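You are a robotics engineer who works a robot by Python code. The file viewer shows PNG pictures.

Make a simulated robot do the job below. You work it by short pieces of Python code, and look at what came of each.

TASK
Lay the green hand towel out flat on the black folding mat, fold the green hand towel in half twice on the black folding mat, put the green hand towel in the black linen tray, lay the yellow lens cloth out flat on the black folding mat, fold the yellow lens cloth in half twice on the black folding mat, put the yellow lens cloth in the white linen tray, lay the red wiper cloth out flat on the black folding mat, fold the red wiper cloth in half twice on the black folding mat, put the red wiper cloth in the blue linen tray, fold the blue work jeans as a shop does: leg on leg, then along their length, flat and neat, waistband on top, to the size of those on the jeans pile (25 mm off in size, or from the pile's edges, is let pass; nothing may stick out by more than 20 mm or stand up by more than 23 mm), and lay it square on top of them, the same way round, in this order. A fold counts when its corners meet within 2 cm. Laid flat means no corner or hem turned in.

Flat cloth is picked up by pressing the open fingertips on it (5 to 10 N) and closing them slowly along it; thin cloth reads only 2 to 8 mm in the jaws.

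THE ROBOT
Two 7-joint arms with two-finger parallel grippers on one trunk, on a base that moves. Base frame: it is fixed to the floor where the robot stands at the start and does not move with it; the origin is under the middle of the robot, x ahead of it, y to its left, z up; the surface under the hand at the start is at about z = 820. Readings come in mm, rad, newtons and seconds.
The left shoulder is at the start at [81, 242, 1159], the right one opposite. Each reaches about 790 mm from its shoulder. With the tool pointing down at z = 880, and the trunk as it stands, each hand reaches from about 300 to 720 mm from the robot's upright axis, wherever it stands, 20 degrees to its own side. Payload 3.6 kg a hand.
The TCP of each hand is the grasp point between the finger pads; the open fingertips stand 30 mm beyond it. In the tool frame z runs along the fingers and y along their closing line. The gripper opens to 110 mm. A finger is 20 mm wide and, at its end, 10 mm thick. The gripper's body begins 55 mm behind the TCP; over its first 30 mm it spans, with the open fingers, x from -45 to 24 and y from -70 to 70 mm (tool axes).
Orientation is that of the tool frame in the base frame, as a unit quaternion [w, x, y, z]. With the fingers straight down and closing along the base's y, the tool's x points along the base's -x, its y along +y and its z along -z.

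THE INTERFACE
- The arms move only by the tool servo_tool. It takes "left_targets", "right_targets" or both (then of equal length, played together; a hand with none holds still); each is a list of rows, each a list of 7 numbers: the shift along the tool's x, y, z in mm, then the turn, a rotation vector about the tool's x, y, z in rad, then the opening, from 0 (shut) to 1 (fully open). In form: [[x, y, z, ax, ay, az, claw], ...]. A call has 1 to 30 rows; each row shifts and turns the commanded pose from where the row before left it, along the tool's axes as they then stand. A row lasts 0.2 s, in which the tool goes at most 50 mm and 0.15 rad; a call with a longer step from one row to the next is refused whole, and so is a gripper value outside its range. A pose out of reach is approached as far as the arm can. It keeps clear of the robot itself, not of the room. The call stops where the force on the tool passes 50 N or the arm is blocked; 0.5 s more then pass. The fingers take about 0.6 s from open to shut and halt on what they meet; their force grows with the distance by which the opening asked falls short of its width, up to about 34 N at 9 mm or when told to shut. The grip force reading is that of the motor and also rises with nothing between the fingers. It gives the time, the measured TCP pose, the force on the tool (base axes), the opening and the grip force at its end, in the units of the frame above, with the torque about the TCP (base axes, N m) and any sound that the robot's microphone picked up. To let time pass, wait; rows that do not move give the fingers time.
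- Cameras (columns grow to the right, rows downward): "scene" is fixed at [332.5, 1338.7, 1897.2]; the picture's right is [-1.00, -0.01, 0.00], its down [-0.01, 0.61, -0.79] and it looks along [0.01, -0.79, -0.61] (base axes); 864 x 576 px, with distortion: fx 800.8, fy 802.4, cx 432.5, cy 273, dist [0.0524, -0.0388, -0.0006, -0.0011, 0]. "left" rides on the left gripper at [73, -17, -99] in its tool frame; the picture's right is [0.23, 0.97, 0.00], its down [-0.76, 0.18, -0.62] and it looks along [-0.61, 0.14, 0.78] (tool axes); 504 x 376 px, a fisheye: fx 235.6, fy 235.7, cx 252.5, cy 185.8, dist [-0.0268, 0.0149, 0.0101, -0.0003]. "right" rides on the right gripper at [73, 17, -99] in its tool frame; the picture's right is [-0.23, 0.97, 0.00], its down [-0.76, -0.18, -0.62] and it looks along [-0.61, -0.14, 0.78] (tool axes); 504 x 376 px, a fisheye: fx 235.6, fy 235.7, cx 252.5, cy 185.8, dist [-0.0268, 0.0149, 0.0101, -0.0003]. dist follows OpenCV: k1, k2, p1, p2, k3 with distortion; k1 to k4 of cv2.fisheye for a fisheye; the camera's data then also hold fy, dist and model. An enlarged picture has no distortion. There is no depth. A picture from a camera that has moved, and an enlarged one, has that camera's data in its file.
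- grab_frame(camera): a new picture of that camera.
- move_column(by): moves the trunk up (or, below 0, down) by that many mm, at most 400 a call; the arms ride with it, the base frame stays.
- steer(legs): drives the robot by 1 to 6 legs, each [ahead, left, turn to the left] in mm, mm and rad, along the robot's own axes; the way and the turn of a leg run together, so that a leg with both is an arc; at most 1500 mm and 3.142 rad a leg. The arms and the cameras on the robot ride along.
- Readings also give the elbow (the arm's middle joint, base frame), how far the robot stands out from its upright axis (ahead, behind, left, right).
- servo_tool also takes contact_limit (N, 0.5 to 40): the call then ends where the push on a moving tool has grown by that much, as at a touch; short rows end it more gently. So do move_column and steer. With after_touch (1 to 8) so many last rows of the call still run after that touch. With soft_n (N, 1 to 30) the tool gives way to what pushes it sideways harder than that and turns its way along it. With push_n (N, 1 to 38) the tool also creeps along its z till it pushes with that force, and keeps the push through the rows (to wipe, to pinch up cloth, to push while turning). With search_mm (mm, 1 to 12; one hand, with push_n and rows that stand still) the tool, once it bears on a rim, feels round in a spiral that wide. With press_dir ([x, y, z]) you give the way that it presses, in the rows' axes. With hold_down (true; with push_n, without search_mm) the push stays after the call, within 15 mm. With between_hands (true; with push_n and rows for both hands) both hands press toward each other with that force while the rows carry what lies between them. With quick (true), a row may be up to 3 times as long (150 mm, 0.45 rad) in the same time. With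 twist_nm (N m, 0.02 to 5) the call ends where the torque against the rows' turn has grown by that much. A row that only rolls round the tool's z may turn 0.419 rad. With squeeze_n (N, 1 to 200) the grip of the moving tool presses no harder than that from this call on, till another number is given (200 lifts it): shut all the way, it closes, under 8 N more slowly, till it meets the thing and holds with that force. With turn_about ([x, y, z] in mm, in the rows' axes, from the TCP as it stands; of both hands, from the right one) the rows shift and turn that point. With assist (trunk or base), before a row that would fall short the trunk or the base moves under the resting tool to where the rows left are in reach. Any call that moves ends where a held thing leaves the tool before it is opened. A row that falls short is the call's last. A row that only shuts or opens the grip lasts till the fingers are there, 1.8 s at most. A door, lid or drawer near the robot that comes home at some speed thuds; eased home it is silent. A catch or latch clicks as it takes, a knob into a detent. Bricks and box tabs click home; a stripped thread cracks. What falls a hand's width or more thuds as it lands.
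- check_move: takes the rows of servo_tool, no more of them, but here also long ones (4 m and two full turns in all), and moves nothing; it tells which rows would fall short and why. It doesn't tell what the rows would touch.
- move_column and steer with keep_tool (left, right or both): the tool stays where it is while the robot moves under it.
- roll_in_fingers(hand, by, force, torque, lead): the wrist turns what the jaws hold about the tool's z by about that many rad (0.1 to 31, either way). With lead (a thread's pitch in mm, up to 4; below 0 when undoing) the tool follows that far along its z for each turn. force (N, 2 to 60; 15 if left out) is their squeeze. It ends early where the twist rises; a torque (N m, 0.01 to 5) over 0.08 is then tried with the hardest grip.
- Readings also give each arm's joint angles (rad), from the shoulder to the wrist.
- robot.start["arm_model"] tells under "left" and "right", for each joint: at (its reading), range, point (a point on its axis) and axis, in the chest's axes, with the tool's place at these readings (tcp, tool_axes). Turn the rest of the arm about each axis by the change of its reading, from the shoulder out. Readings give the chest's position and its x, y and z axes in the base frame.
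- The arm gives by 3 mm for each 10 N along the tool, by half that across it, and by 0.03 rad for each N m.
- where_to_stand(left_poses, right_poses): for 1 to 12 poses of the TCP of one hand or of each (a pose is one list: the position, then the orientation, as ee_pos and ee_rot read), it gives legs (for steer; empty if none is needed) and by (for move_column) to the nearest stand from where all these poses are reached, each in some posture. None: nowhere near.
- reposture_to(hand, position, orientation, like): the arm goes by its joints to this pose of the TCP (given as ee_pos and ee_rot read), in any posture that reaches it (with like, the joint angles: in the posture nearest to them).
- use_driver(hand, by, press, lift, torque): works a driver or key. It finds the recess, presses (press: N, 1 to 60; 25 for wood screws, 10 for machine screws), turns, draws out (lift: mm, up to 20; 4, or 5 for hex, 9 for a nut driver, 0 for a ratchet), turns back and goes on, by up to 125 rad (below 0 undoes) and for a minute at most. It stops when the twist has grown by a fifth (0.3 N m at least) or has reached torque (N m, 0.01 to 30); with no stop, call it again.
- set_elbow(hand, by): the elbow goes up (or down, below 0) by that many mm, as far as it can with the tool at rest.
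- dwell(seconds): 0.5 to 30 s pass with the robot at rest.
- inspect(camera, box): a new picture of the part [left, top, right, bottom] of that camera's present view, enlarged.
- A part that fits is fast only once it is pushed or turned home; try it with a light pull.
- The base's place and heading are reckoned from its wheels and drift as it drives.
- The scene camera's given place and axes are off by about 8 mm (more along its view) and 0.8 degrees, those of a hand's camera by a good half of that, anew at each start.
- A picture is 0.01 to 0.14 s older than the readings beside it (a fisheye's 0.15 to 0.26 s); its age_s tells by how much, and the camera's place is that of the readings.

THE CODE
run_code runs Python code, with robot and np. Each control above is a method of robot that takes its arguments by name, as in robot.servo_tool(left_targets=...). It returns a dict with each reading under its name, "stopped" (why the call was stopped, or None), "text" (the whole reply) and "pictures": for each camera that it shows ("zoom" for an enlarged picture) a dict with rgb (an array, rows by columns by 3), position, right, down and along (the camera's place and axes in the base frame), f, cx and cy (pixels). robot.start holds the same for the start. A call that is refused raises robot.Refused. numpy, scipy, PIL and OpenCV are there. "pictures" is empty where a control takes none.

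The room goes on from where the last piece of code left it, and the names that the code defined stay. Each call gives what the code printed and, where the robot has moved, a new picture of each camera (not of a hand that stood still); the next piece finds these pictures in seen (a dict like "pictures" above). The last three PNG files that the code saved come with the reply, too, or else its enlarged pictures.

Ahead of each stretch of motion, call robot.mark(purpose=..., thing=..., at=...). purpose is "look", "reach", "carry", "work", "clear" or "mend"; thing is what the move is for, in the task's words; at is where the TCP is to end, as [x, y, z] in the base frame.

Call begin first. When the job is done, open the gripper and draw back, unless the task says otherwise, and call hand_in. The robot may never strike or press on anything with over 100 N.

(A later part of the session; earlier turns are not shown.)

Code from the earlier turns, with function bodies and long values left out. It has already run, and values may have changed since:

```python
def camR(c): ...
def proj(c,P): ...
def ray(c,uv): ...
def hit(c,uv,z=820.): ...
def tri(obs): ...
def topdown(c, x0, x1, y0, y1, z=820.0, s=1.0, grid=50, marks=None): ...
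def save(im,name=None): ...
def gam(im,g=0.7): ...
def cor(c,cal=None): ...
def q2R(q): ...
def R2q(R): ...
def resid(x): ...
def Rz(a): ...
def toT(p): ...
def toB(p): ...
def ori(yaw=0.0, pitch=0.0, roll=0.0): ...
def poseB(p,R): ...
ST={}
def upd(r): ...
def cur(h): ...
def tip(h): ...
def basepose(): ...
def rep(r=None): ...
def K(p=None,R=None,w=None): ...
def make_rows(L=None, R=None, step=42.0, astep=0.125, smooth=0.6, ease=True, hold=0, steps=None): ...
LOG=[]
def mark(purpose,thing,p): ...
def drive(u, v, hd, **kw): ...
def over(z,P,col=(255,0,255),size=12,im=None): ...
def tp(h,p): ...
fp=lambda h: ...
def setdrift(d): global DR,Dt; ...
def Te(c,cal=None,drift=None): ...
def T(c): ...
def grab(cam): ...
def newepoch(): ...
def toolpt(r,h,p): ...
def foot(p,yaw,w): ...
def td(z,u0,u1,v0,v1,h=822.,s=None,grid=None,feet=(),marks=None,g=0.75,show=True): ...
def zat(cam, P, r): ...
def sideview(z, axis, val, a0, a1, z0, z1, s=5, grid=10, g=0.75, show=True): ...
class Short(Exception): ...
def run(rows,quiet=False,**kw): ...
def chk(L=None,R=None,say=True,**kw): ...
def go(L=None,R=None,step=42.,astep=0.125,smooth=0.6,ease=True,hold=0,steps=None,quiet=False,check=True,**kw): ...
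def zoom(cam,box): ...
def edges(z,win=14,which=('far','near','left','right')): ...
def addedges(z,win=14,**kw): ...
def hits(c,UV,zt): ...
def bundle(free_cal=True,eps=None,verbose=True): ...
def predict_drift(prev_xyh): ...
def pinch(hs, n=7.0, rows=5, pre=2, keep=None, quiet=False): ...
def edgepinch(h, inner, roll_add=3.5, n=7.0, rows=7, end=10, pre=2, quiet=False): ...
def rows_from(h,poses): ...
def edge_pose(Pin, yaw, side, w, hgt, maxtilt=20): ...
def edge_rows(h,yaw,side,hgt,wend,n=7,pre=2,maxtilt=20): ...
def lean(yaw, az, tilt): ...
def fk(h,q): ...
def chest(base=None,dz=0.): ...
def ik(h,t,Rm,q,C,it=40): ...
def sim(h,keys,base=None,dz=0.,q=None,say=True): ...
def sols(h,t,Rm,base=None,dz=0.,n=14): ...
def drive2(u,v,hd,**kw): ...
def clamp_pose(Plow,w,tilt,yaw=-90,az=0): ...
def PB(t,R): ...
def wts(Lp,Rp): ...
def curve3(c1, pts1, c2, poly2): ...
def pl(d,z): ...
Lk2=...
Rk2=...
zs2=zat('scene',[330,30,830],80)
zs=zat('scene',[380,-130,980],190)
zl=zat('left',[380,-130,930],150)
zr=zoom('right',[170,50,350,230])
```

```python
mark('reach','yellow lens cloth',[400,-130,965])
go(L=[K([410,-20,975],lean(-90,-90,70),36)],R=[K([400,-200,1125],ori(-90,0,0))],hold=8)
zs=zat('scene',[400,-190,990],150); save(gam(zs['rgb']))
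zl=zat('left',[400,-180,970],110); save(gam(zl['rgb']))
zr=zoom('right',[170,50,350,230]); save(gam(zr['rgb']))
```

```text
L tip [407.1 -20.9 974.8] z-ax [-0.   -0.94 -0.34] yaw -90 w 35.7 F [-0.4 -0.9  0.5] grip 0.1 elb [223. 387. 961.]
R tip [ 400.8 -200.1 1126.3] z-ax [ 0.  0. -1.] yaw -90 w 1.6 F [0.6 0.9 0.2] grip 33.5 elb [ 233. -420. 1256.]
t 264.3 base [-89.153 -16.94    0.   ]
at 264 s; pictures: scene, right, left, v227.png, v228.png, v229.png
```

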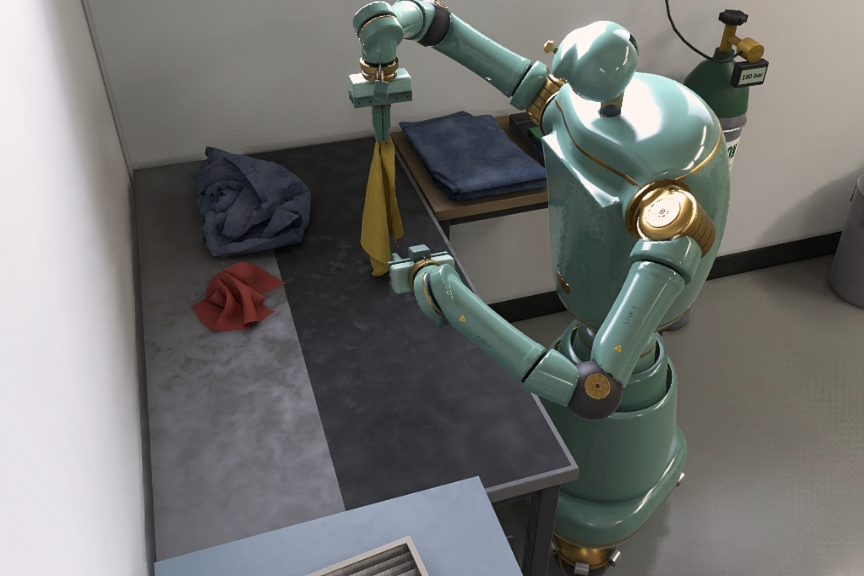

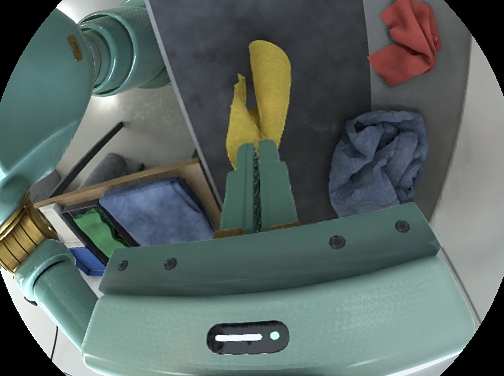

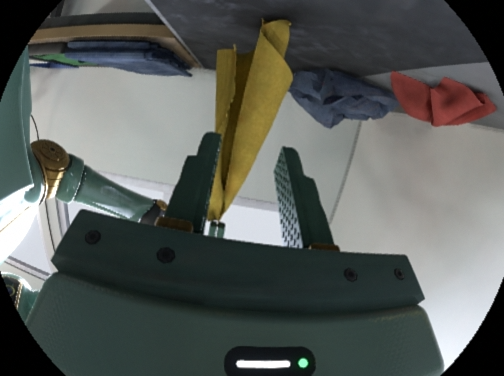

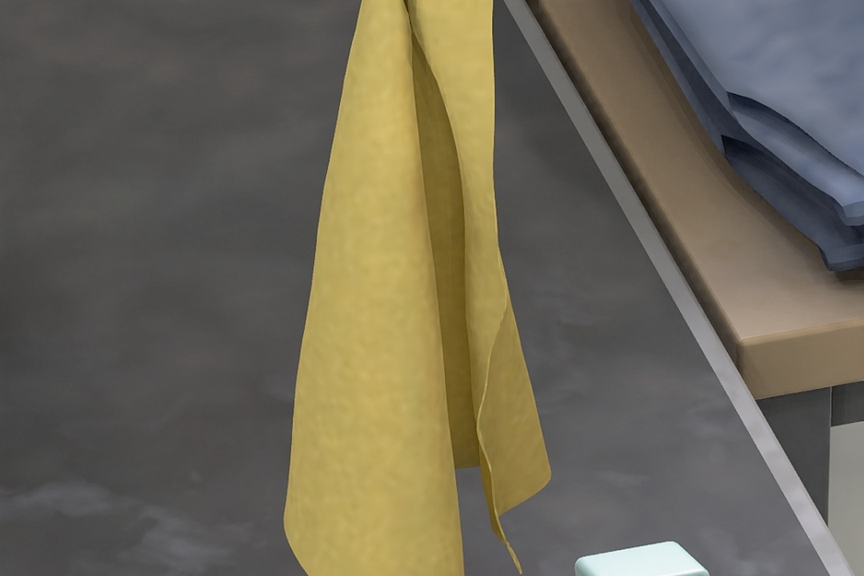

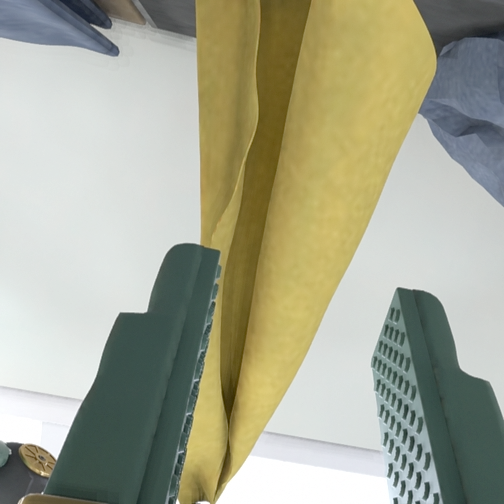

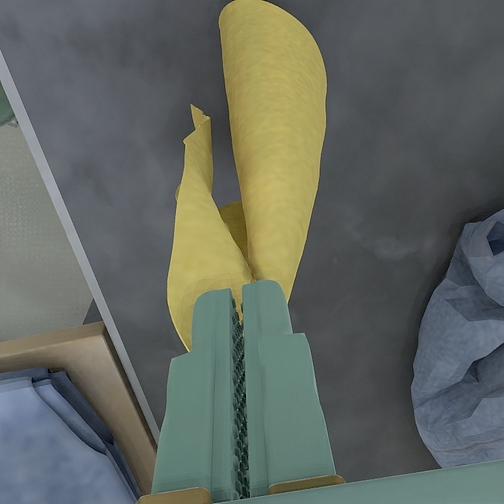

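```python
zs=zat('scene',[375,-190,890],75); save(gam(zs['rgb']))
zl=zoom('left',[200,5,310,115]); save(gam(zl['rgb']))
zr2=zoom('right',[215,60,275,120]); save(gam(zr2['rgb']))
```

```text
at 264 s; pictures: v230.png, v231.png, v232.png
```

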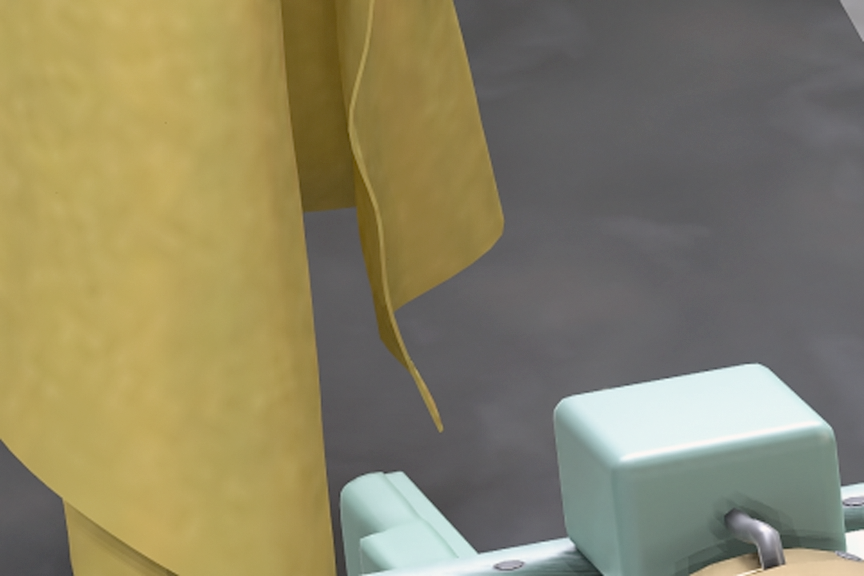

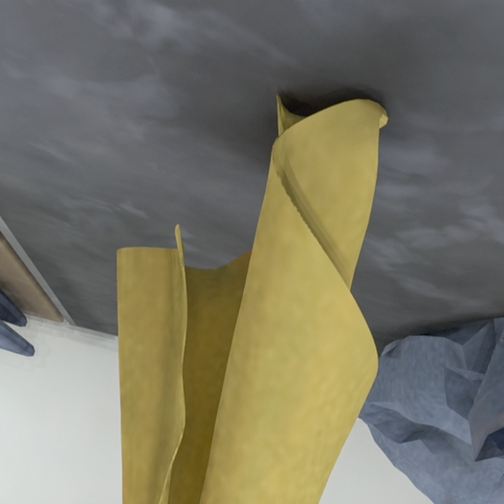

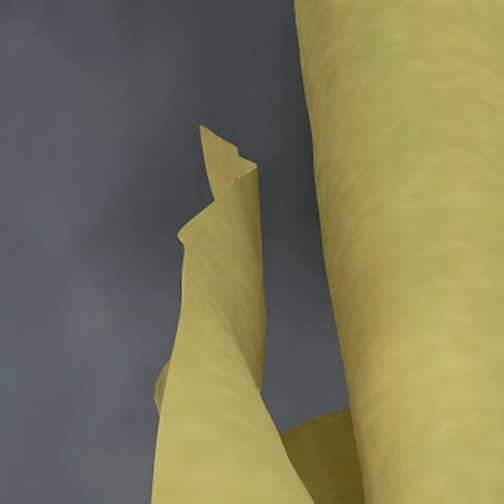

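```python
Y4,res=tri([(T(zs),(441,431)),(T(zl),(178,225)),(T(zr2),(201,126))]); print(Y4,res)
print(tri([(T(zl),(178,225)),(T(zr2),(201,126))]))
print(tri([(T(zl),(184,420)),(T(zr2),(255,165)),(T(zs),(352,125))]))
print('A?',tri([(T(zl),(276,140)),(T(zr),(222,12))]))
print(hit(T(zl),(278,92),822))
for vv in (-140,-160,-180):
    c=T(zl); 
    for px in ((252,250),(276,140),(235,350)):
        r_=ray(c,px); print(vv,(c['position']+r_*(vv-c['position'][1])/r_[1]).round(0),end=' ')
    print()
```

```text
[ 375.6143 -186.0536  863.9592] [2.1703854105107427, 1.6003132201784118, 1.200794583177127]
(array([ 375.3461, -186.5596,  865.4972]), [0.5470901052791051, 0.5470901052790241])
(array([ 389.7181, -184.6414,  928.7267]), [0.4873506477706658, 0.9209430174946914, 0.7794992141031494])
A? (array([ 404.4671, -143.8837,  848.4349]), [1.2705508430806074, 1.2705508430806363])
[ 402.1945 -178.7371  822.    ]
-140 [ 402. -140.  879.] -140 [ 403. -140.  850.] -140 [ 403. -140.  908.] 
-160 [ 403. -160.  874.] -160 [ 404. -160.  842.] -160 [ 403. -160.  905.] 
-180 [ 404. -180.  869.] -180 [ 405. -180.  835.] -180 [ 404. -180.  902.]
at 264 s; pictures: none, as the robot has not moved
```

```python
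R60=lean(-90,-90,60)
mark('reach','yellow lens cloth',[378,-202,869])
go(L=[K([379,-150,893],R60,22),K([378.5,-172,882])],steps=[40,20],hold=2,quiet=True)
zl=zat('left',[378,-186,875],35); save(gam(zl['rgb']))
zs=zat('scene',[375,-186,880],60); save(gam(zs['rgb'])); rep()
```

```text
L tip [ 376.8 -170.3  881.7] z-ax [ 0.   -0.87 -0.5 ] yaw -90 w 22.5 F [-0.9 -0.1  0.3] grip 0.1 elb [251. 275. 936.]
R tip [ 400.8 -200.1 1126.3] z-ax [ 0.  0. -1.] yaw -90 w 1.6 F [-0.1  0.1  0.4] grip 33.8 elb [ 233. -420. 1256.]
t 266.2 base [-89.153 -16.94    0.   ]
at 268 s; pictures: scene, left, v233.png, v234.png
```

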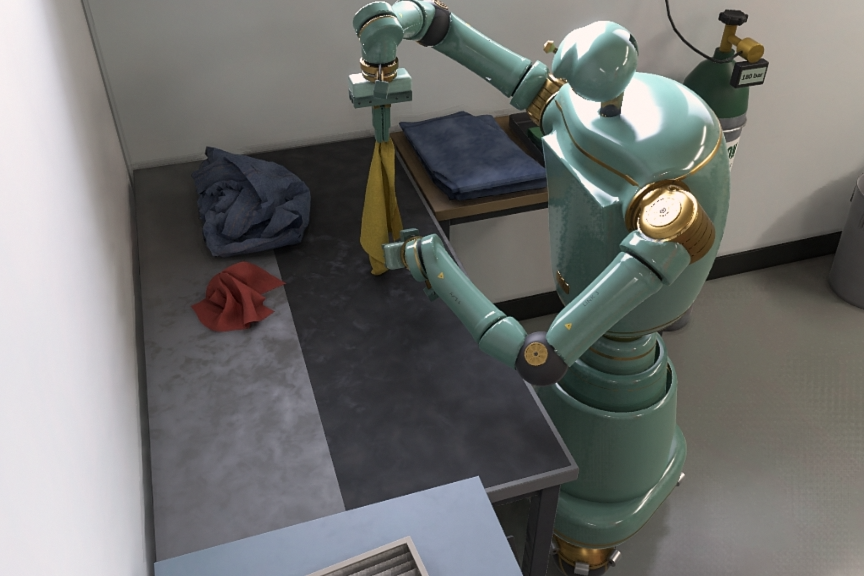

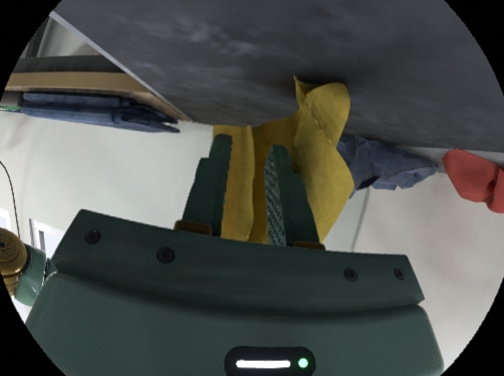

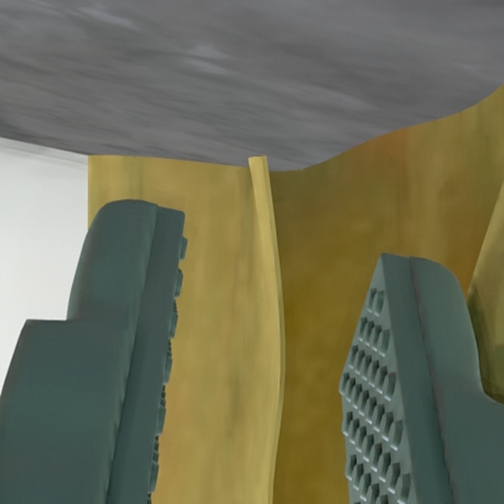

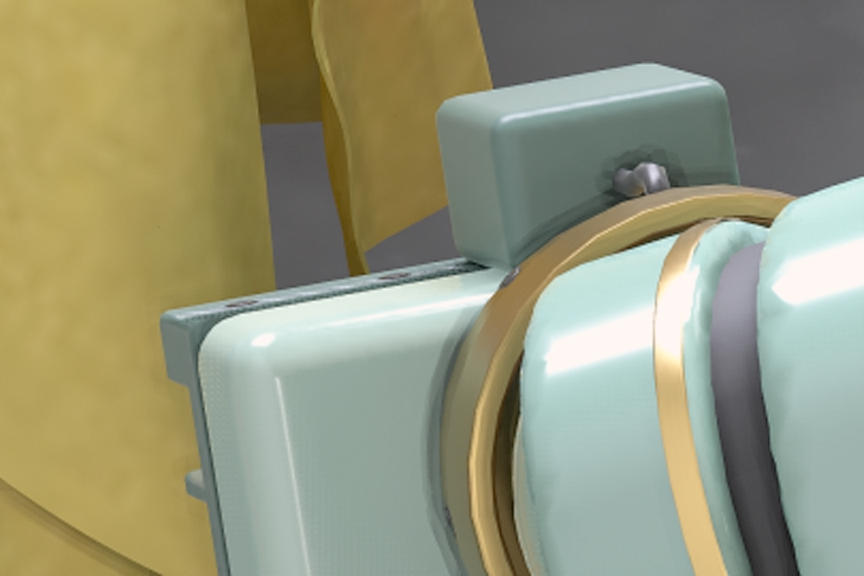

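```python
c=T(zl); r_=ray(c,(258,157)); print(c['position']+r_*(-186.5-c['position'][1])/r_[1])
go(L=[K([377,-203,866]),K(None,None,0)],steps=[15,10],smooth=0,hold=1)
zl=zat('left',tip('left'),35); save(gam(zl['rgb']))
if ST['left_width']>1.2:
    Lk=[K([400,-100,920],lean(-90,-90,42)),K([470,-10,1030],lean(-90,-60,20)),K([520,12,1115],lean(-90,0,18))]
    Rk=[K([420,-210,1125],ori(-70,3)),K([480,-220,1120],lean(-35,0,10)),K([520,-225,1115],lean(-10,0,18))]
    mark('carry','yellow lens cloth',[520,12,1115])
    go(L=Lk,R=Rk,step=36,hold=5)
    zs=zat('scene',[520,-100,970],200); save(gam(zs['rgb']))
```

```text
[ 376.5384 -186.5     867.3646]
L tip [ 378.7 -204.2  866.9] z-ax [ 0.   -0.87 -0.5 ] yaw -90 w 1.7 F [ 0.3  0.3 -0.4] grip 33.9 elb [253. 244. 929.]
R tip [ 400.9 -200.2 1126.2] z-ax [ 0.  0. -1.] yaw -90 w 1.6 F [ 0.3  0.2 -0.4] grip 34.1 elb [ 233. -420. 1256.]
t 269.3 base [-89.153 -16.94    0.   ]
L tip [ 522.    11.9 1114.8] z-ax [ 0.31 -0.   -0.95] yaw -90 w 1.7 F [ 0.1 -0.6 -0.2] grip 34.0 elb [ 296.  238. 1230.]
R tip [ 519.9 -225.7 1113.6] z-ax [ 0.31  0.   -0.95] yaw -9 w 1.5 F [ 0.9 -1.3  0.5] grip 33.9 elb [ 240. -414. 1257.]
t 273.8 base [-89.153 -16.94    0.   ]
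at 275 s; pictures: scene, right, left, v235.png, v236.png
```

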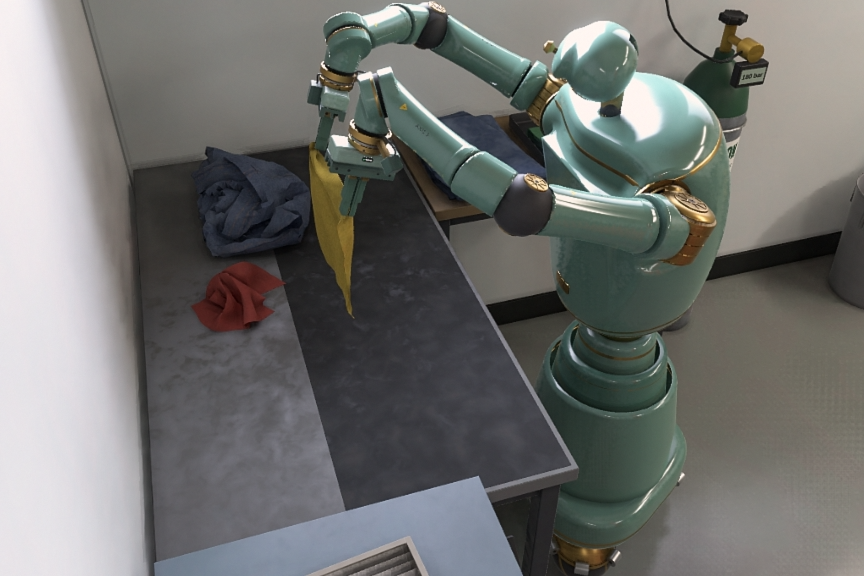

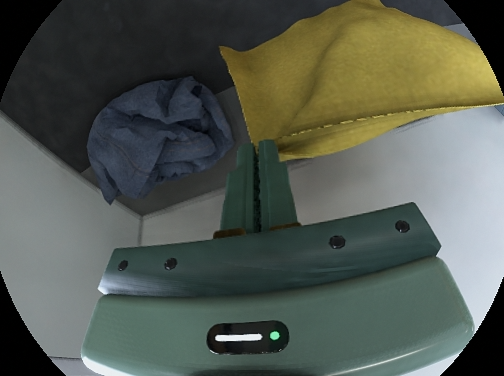

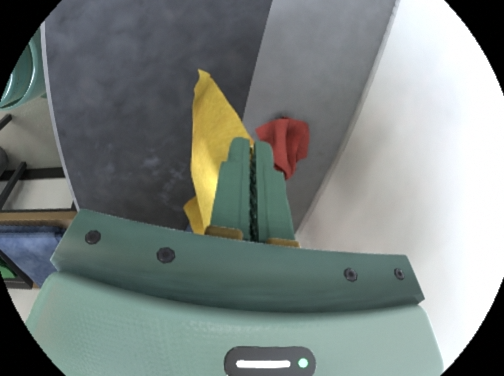

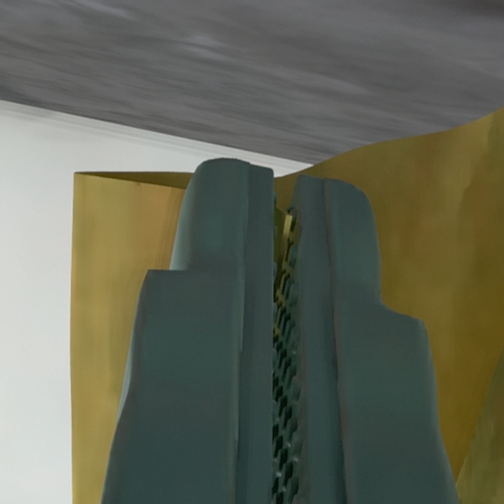

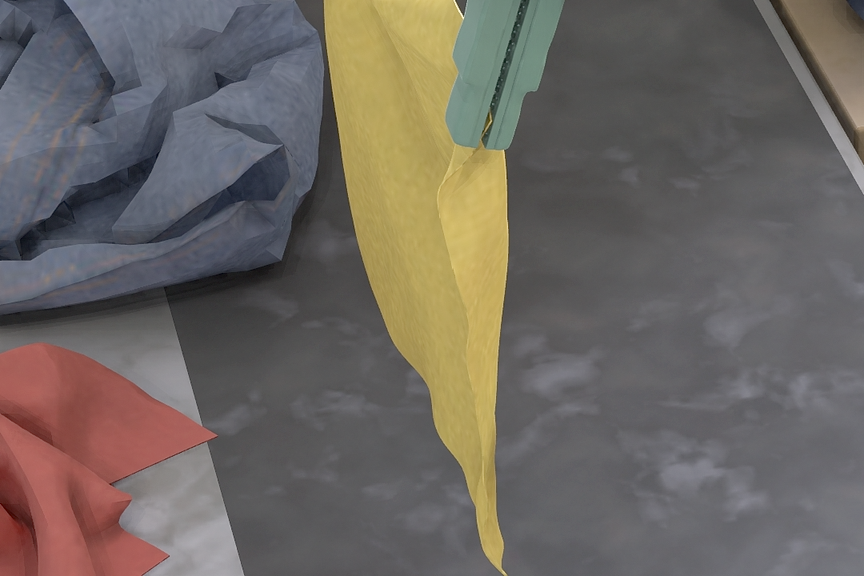

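```python
zr=zoom('right',[220,60,400,240]); save(gam(zr['rgb']))
zs=zat('scene',[525,-190,1095],70); save(gam(zs['rgb']))
zs2=zat('scene',[525,0,1095],60); save(gam(zs2['rgb']))
g=grab('right'); 
print('A',tri([(T(g),(220,46)),(T(grab('left')),(184,206))]))
print('Y2',tri([(T(grab('scene')),(352,319)),(T(grab('left')),(198,69))]))
```

```text
A (array([ 511.2317, -247.9267,  906.4281]), [0.8105713163491532, 0.8105713163492809])
Y2 (array([522.2435,   2.2333, 859.9064]), [2.717778107420308, 2.717778107418884])
at 275 s; pictures: v237.png, v238.png, v239.png
```

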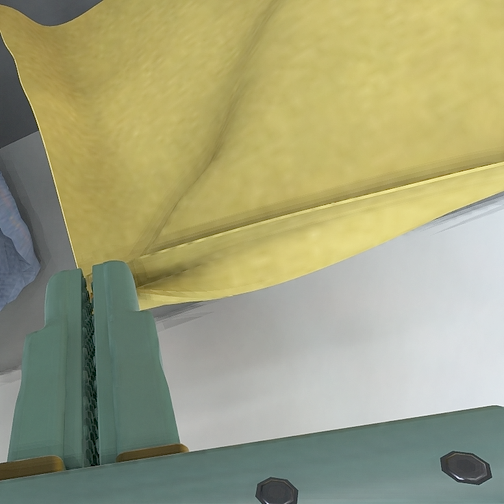

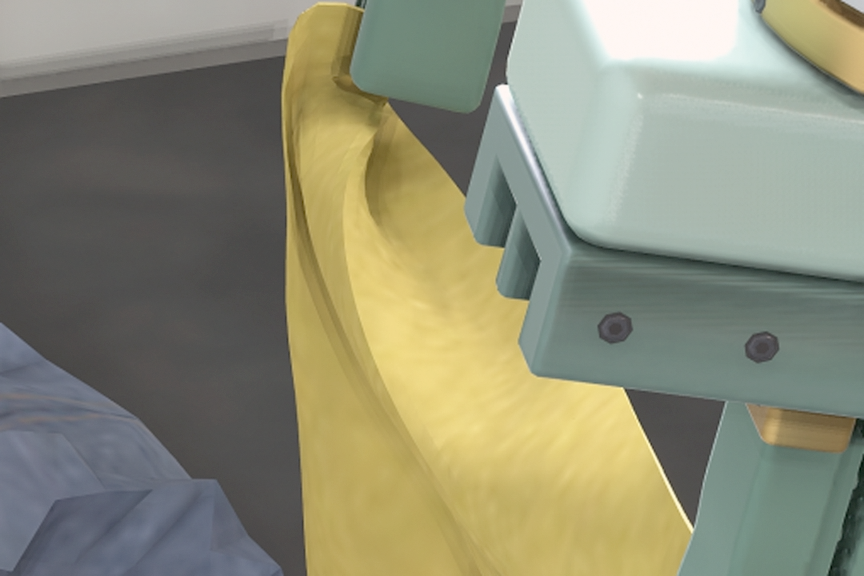

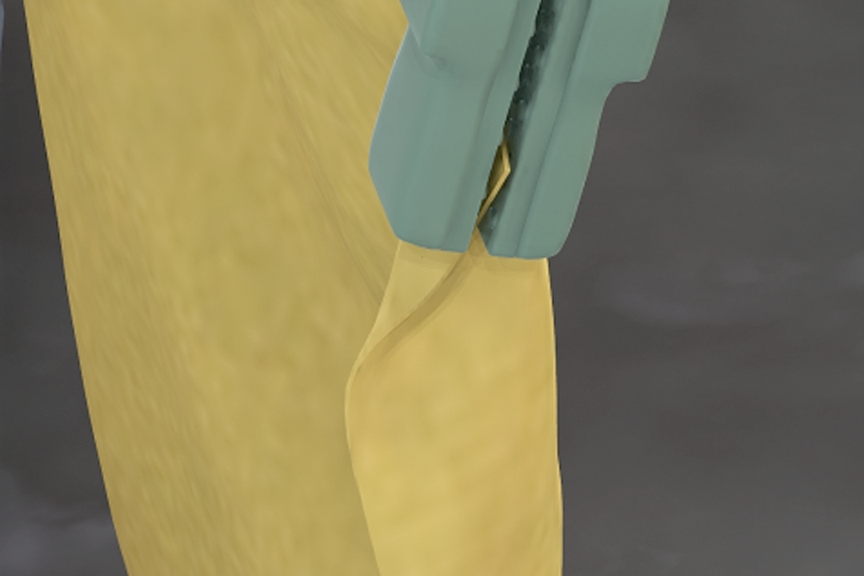

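```python
Lk=[K([535,18,1085],lean(-90,0,20)),K([520,20,1055]),K([410,21,945]),K([315,22,856]),K([283,22,832],lean(-90,0,22))]
Rk=[K([535,-227,1080],lean(-10,0,18)),K([520,-227,1048]),K([410,-227,940],lean(-8,30,10)),K([315,-227,853]),K([278,-227,830],ori(-5,0,15))]
t=chk(L=Lk,R=Rk)
if 'every row' in t:
    mark('carry','yellow lens cloth',[283,22,832])
    go(L=Lk,R=Rk,step=24,hold=2)
    zs=zat('scene',[400,-100,830],190); td(zs,240,580,-270,70,h=823)
    zr=zoom('right',[200,60,480,260]); save(gam(zr['rgb']))
    zl=zoom('left',[200,40,440,260]); save(gam(zl['rgb']))
```

```text
12 rows; every row is in reach
L tip [280.9  22.6 832.6] z-ax [ 0.38 -0.   -0.93] yaw -90 w 1.7 F [0.8 0.4 3.3] grip 34.3 elb [ 309.  276. 1102.]
R tip [ 277.4 -226.6  833. ] z-ax [ 0.03  0.26 -0.96] yaw -5 w 1.5 F [-0.1  1.3  4.5] grip 34.7 elb [ 144. -541. 1099.]
t 279.3 base [-89.153 -16.94    0.   ]
at 279 s; pictures: scene, right, left, v240.png, v241.png, v242.png
```

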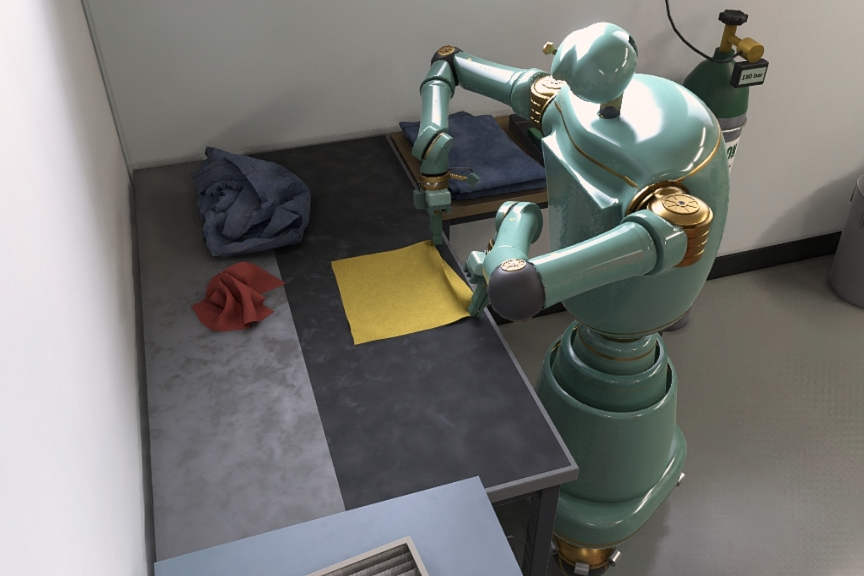

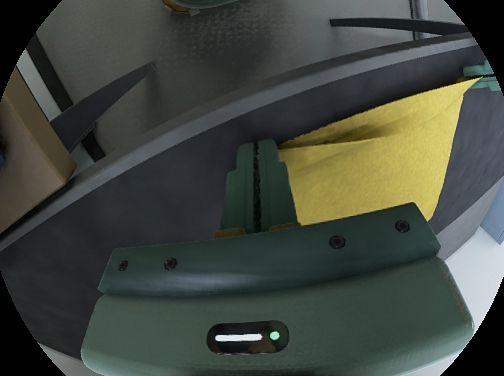

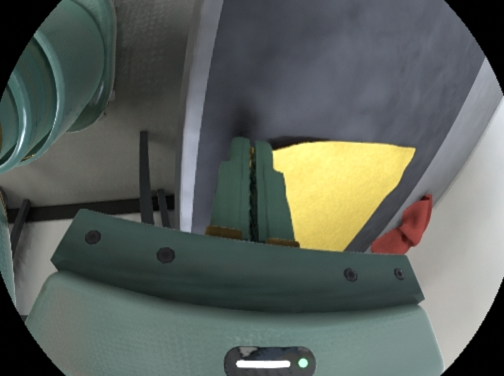

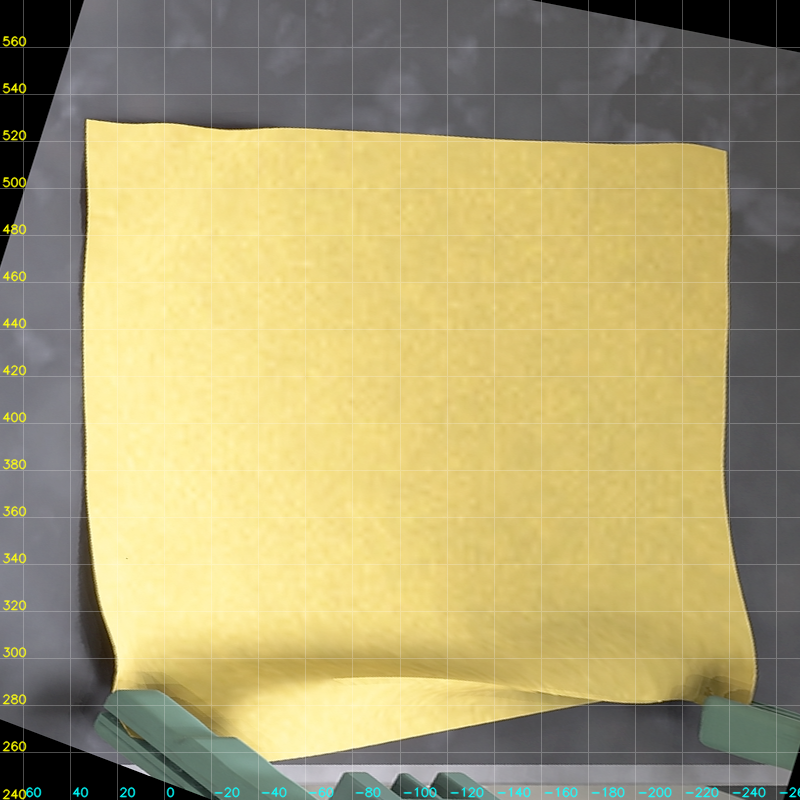

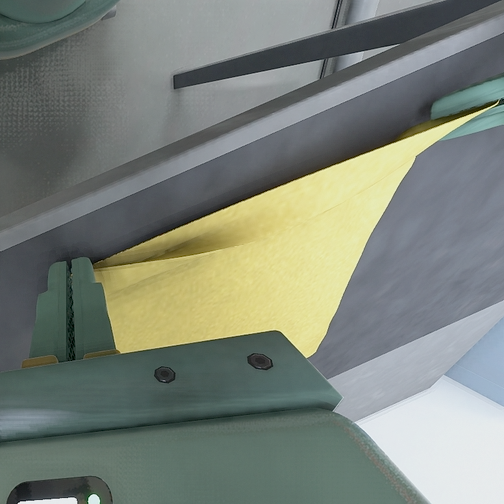

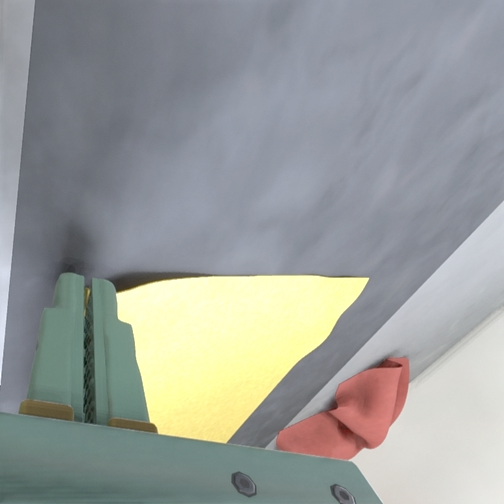

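```python
print(LOG[-1])
zs=zat('scene',[280,22,830],45); save(gam(zs['rgb']))
zs2=zat('scene',[280,-227,830],45); save(gam(zs2['rgb']))
print(proj(T(zs),tip('left')),proj(T(zs2),tip('right')))
```

```text
time_s: 279.3
left_ee_pos: [248.2, 110.2, 860.4]
left_ee_rot: [0.111, 0.568, 0.8, 0.156]
left_contact_force: [0.6, 0.6, 3.3]
left_mean force: [0.84, 0.17, 2.72]
left_torque: [-0.01, -0.08, -0.03]
left_width: 1.7
left_finger_force: 34.3
left_joint angles: [1.775, 0.271, -1.871, 2.339, 1.627, -1.899, 1.169]
left_elbow: [201.9, 362.7, 1101.7]
right_ee_pos: [339.4, -130.2, 861.9]
right_ee_rot: [-0.012, -0.123, 0.984, 0.132]
right_contact_force: [-0.5, 1.2, 4.5]
right_mean force: [-0.18, -0.21, 3.45]
right_torque: [0.1, -0.11, -0.03]
right_width: 1.5
right_finger_force: 34.7
right_joint angles: [1.73, 1.192, -1.791, 2.391, -2.103, 1.351, -2.234]
right_elbow: [315.0, -463.5, 1099.4]
left joints allow a turn about the tool's z of: [4.189, -1.745]
right joints allow a turn about the tool's z of: [5.411, -0.873]
trunk travel left (down, up): [-234.0, 530.0]
robot x, y, heading: [-77.5, -45.4, 0.336]
stands out: [472.0, 314.0, 371.0, 585.0]
chest position: [-6.6, -21.8, 1118.5]
chest axes: [[0.9225, 0.3205, -0.2152], [-0.3282, 0.9446, 0.0], [0.2033, 0.0706, 0.9766]]
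[430.1027 272.3351] [451.1173 266.9899]
at 279 s; pictures: v243.png, v244.png
```

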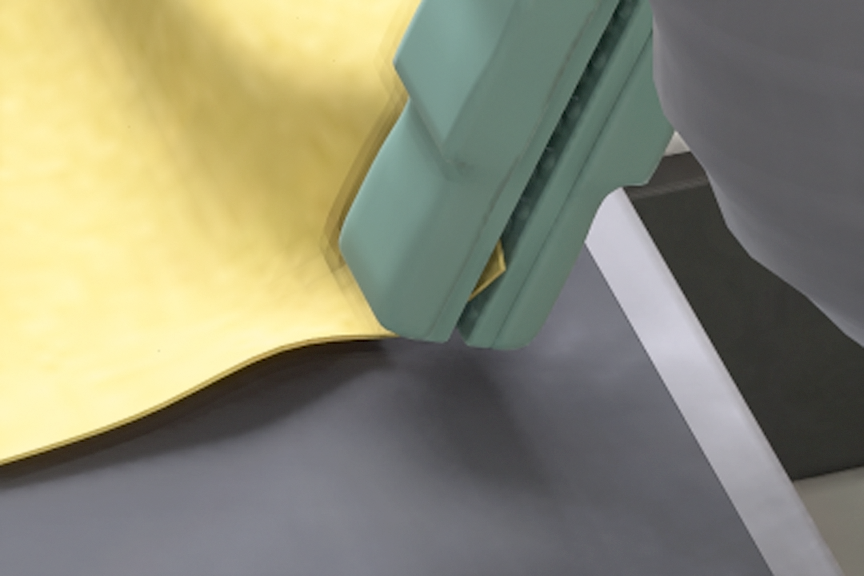

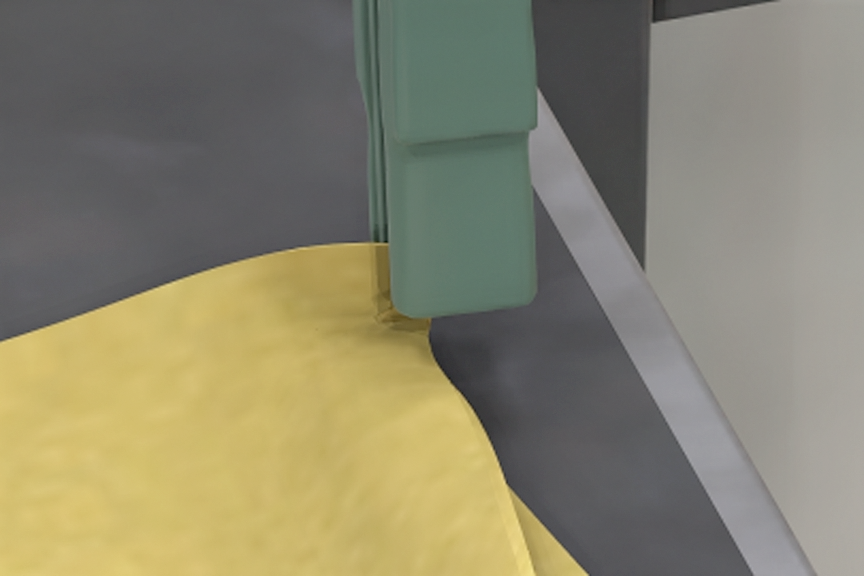

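```python
mark('clear','yellow lens cloth',[500,15,900])
Lk=[K([278,23,831],None,5),K([262,27,830],None,22),K([270,28,875],lean(-90,0,15),26),K([490,15,900],lean(-91,0,4),36)]
Rk=[K([274,-228,830],None,5),K([268,-250,829],None,22),K([275,-255,875],ori(-10,0,8),26),K([480,-222,900],lean(-93,0,4),36)]
go(L=Lk,R=Rk,steps=[6,9,30,42],smooth=0.3,hold=2)
zs=zat('scene',[400,-100,830],190); td(zs,230,570,-280,70,h=823); save(gam(zs['rgb']))
zr=zat('right',[300,-200,823],70); save(gam(zr['rgb']))
```

```text
L tip [490.3  14.3 899.5] z-ax [ 0.07  0.   -1.  ] yaw -91 w 35.5 F [ 0.1  0.4 -0.3] grip 0.0 elb [ 315.  254. 1107.]
R tip [ 480.5 -221.1  896.3] z-ax [ 0.06 -0.   -1.  ] yaw -93 w 35.9 F [ 0.2  0.  -0.4] grip 0.0 elb [ 267. -432. 1123.]
t 283.5 base [-89.153 -16.94    0.   ]
at 284 s; pictures: scene, right, left, v245.png, v246.png, v247.png
```

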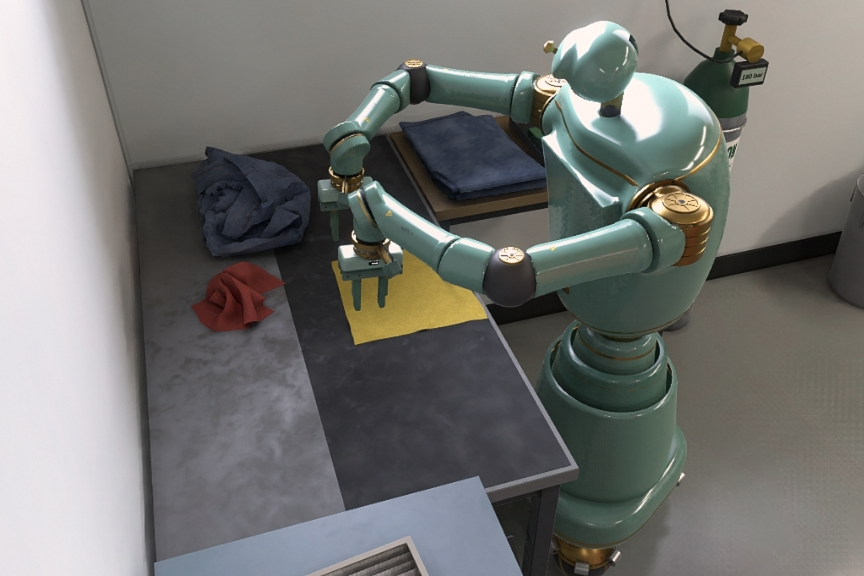

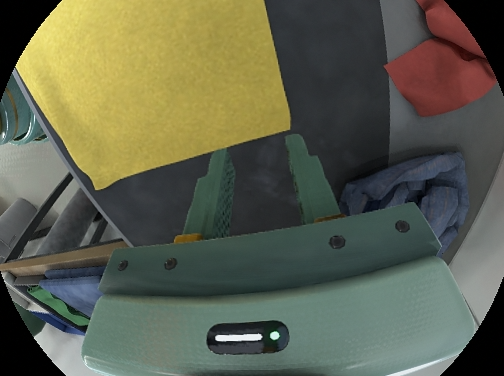

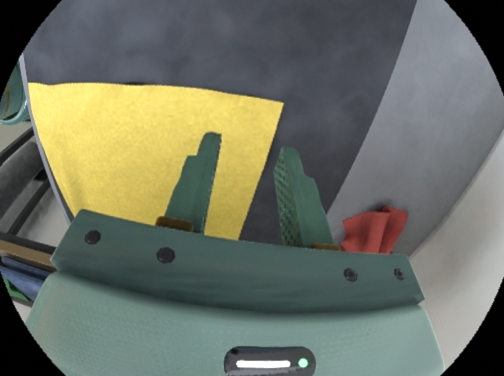

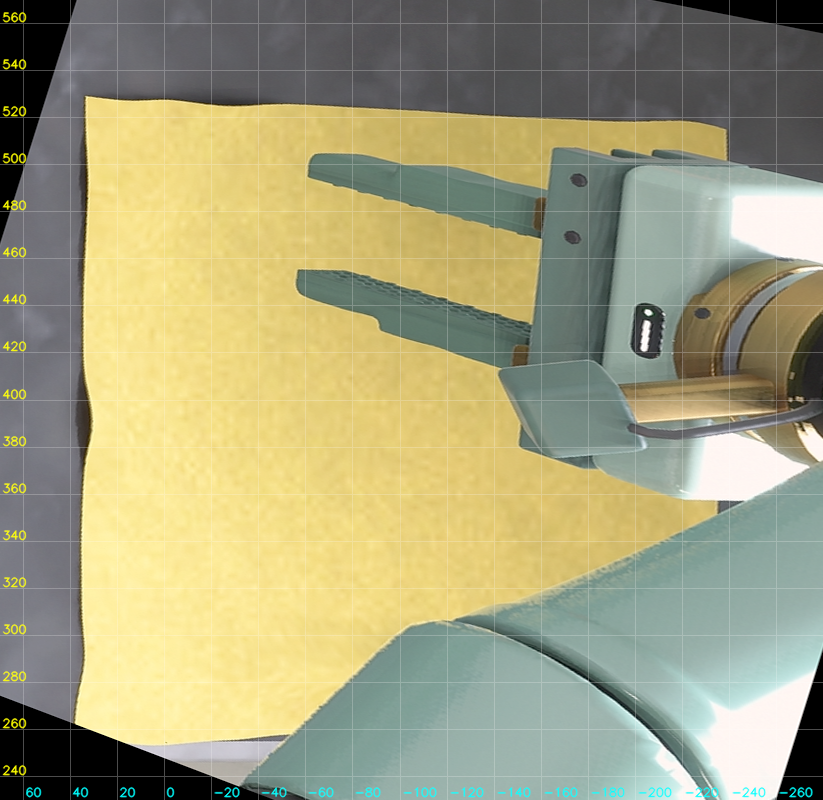

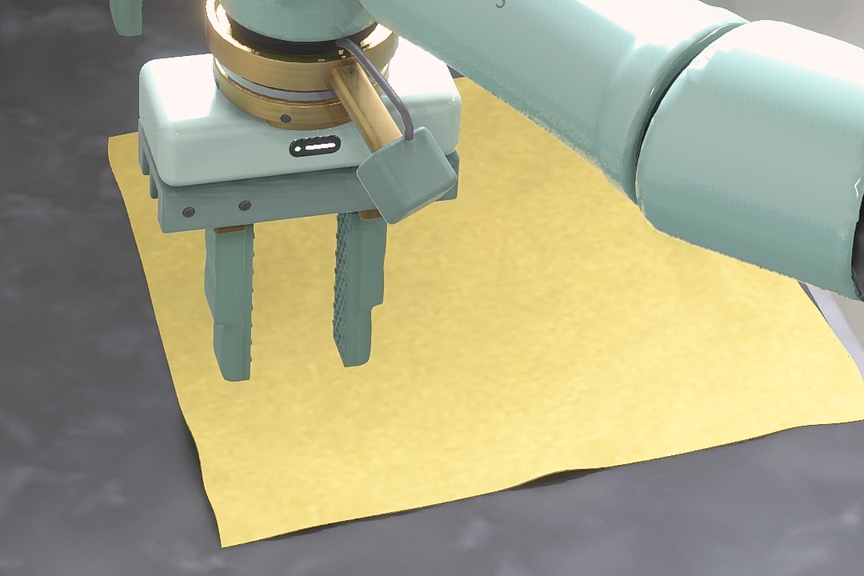

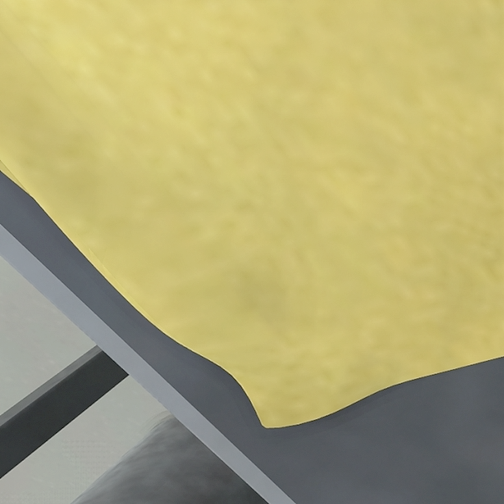

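```python
zr=zat('right',[290,-140,823],120); td(zr,230,380,-270,0,h=823)
zl=zat('left',[290,-60,823],130); td(zl,230,380,-220,60,h=823)
zs=zat('scene',[280,-200,823],70); save(gam(zs['rgb']))
```

```text
at 284 s; pictures: v248.png, v249.png, v250.png
```

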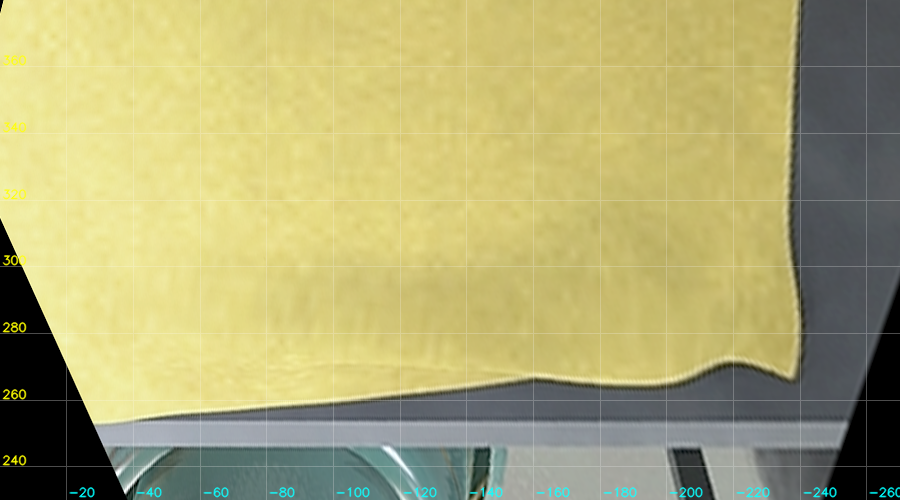

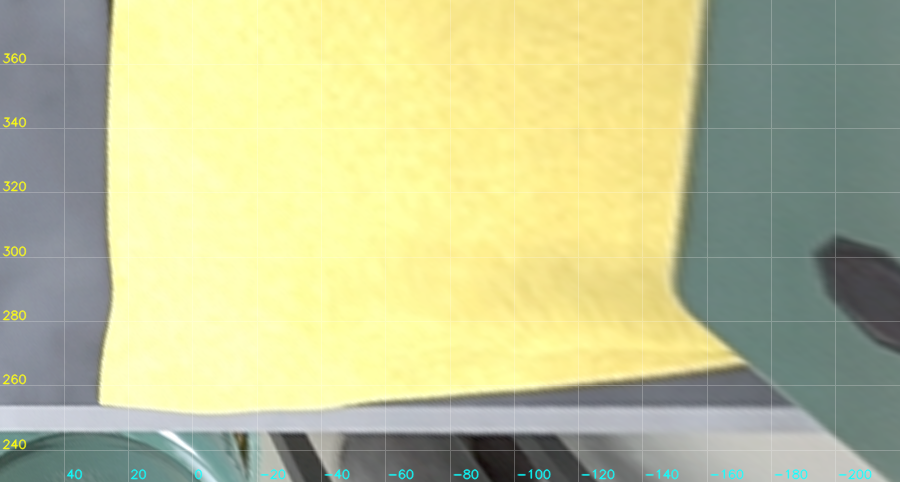

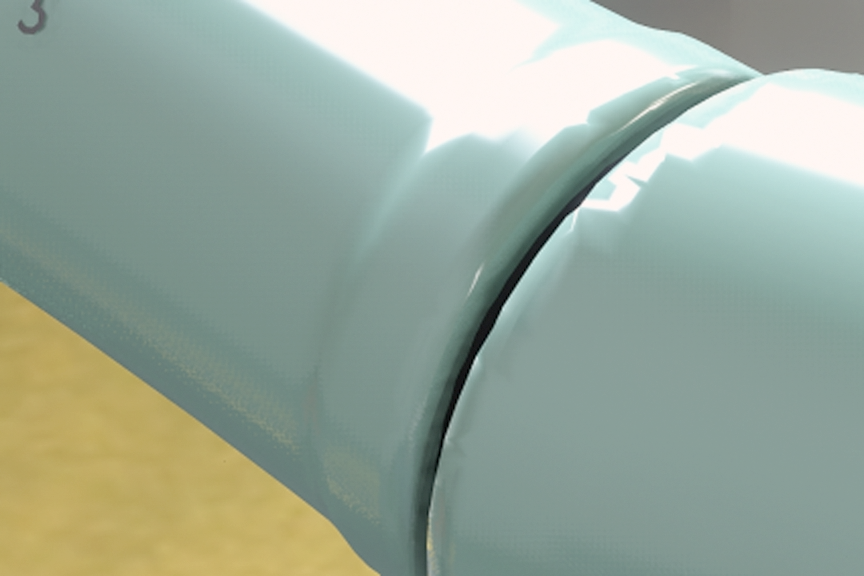

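```python
mark('reach','yellow lens cloth',[280,-228,826])
go(L=[K([470,-90,860],lean(-91,-20,6),60)],R=[K([290,-228,865],ori(-5,0,4),0)],hold=2)
zr=zat('right',[275,-200,825],55); save(gam(zr['rgb'])); td(zr,230,330,-270,-120,h=823)
```

```text
L tip [471.5 -89.1 860.5] z-ax [ 0.09 -0.03 -0.99] yaw -91 w 59.7 F [ 0.5 -0.3  1.1] grip 0.1 elb [ 314.  172. 1088.]
R tip [ 290.6 -229.1  865. ] z-ax [ 0.    0.07 -1.  ] yaw -5 w 0.3 F [-0.1  0.6 -0.3] grip 26.1 elb [ 188. -513. 1128.]
t 287.0 base [-89.153 -16.94    0.   ]
at 287 s; pictures: scene, right, left, v251.png, v252.png
```

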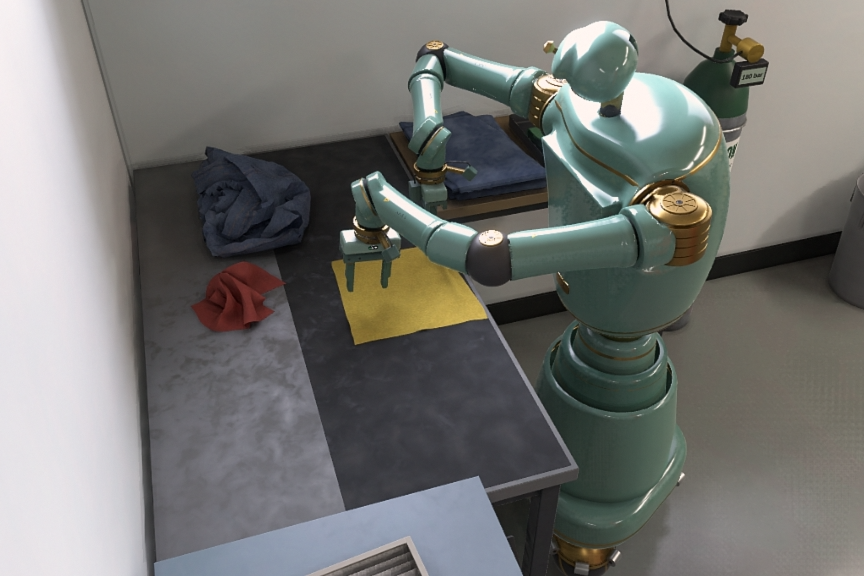

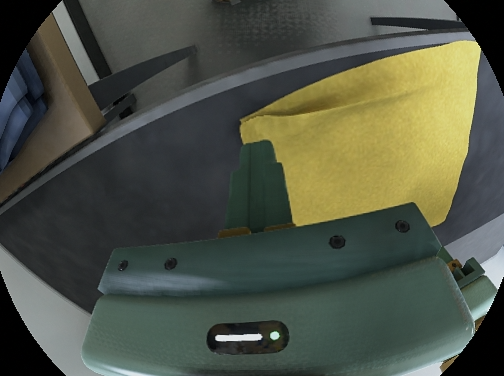

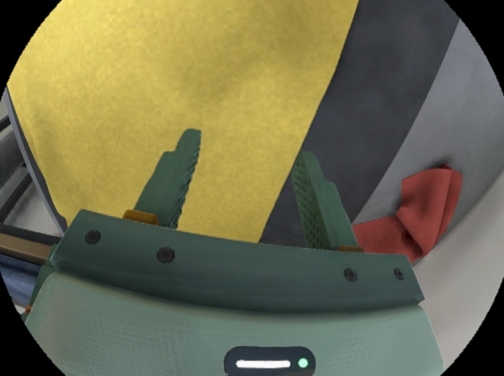

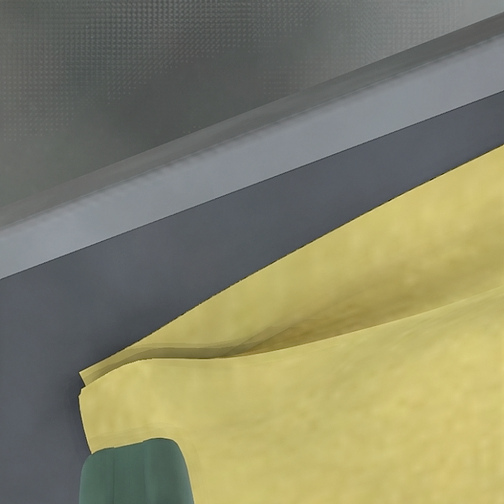

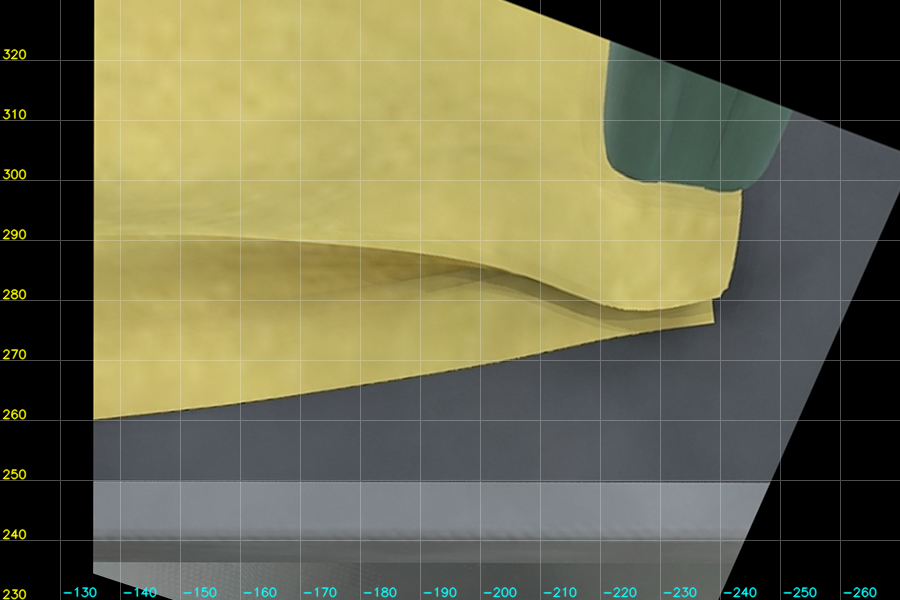

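```python
Rl_=lean(-90,-70,8)
mark('work','yellow lens cloth',[255,-188,823])
go(L=[K([462,-125,845],Rl_,40),K([462,-125,829])],R=[K([268,-190,845],ori(-5,0,0),0),K([267,-188,828])],steps=[30,12],smooth=0.3,quiet=True)
rows,_=make_rows(L=[K(tip('left')+[14,7,0])],R=[K(tip('right')+[-12,-2,0])],step=4,ease=False)
for k in rows: rows[k]=[[0,0,0,0,0,0,rows[k][0][6]]]*2+rows[k]
run(rows,push_n=4)
zr=zat('right',[275,-200,825],65); save(gam(zr['rgb'])); td(zr,230,330,-270,-120,h=823)
```

```text
L tip [ 476.2 -121.4  823. ] z-ax [ 0.05 -0.14 -0.99] yaw -89 w 39.7 F [-0.2  0.1  4.8] grip 0.2 elb [ 305.  150. 1057.]
R tip [ 254.7 -188.7  818.7] z-ax [ 0.01 -0.   -1.  ] yaw -5 w 0.3 F [-0.4  0.7 -0.4] grip 26.6 elb [ 235. -471. 1104.]
t 290.5 base [-89.153 -16.94    0.   ]
at 291 s; pictures: scene, right, left, v253.png, v254.png
```

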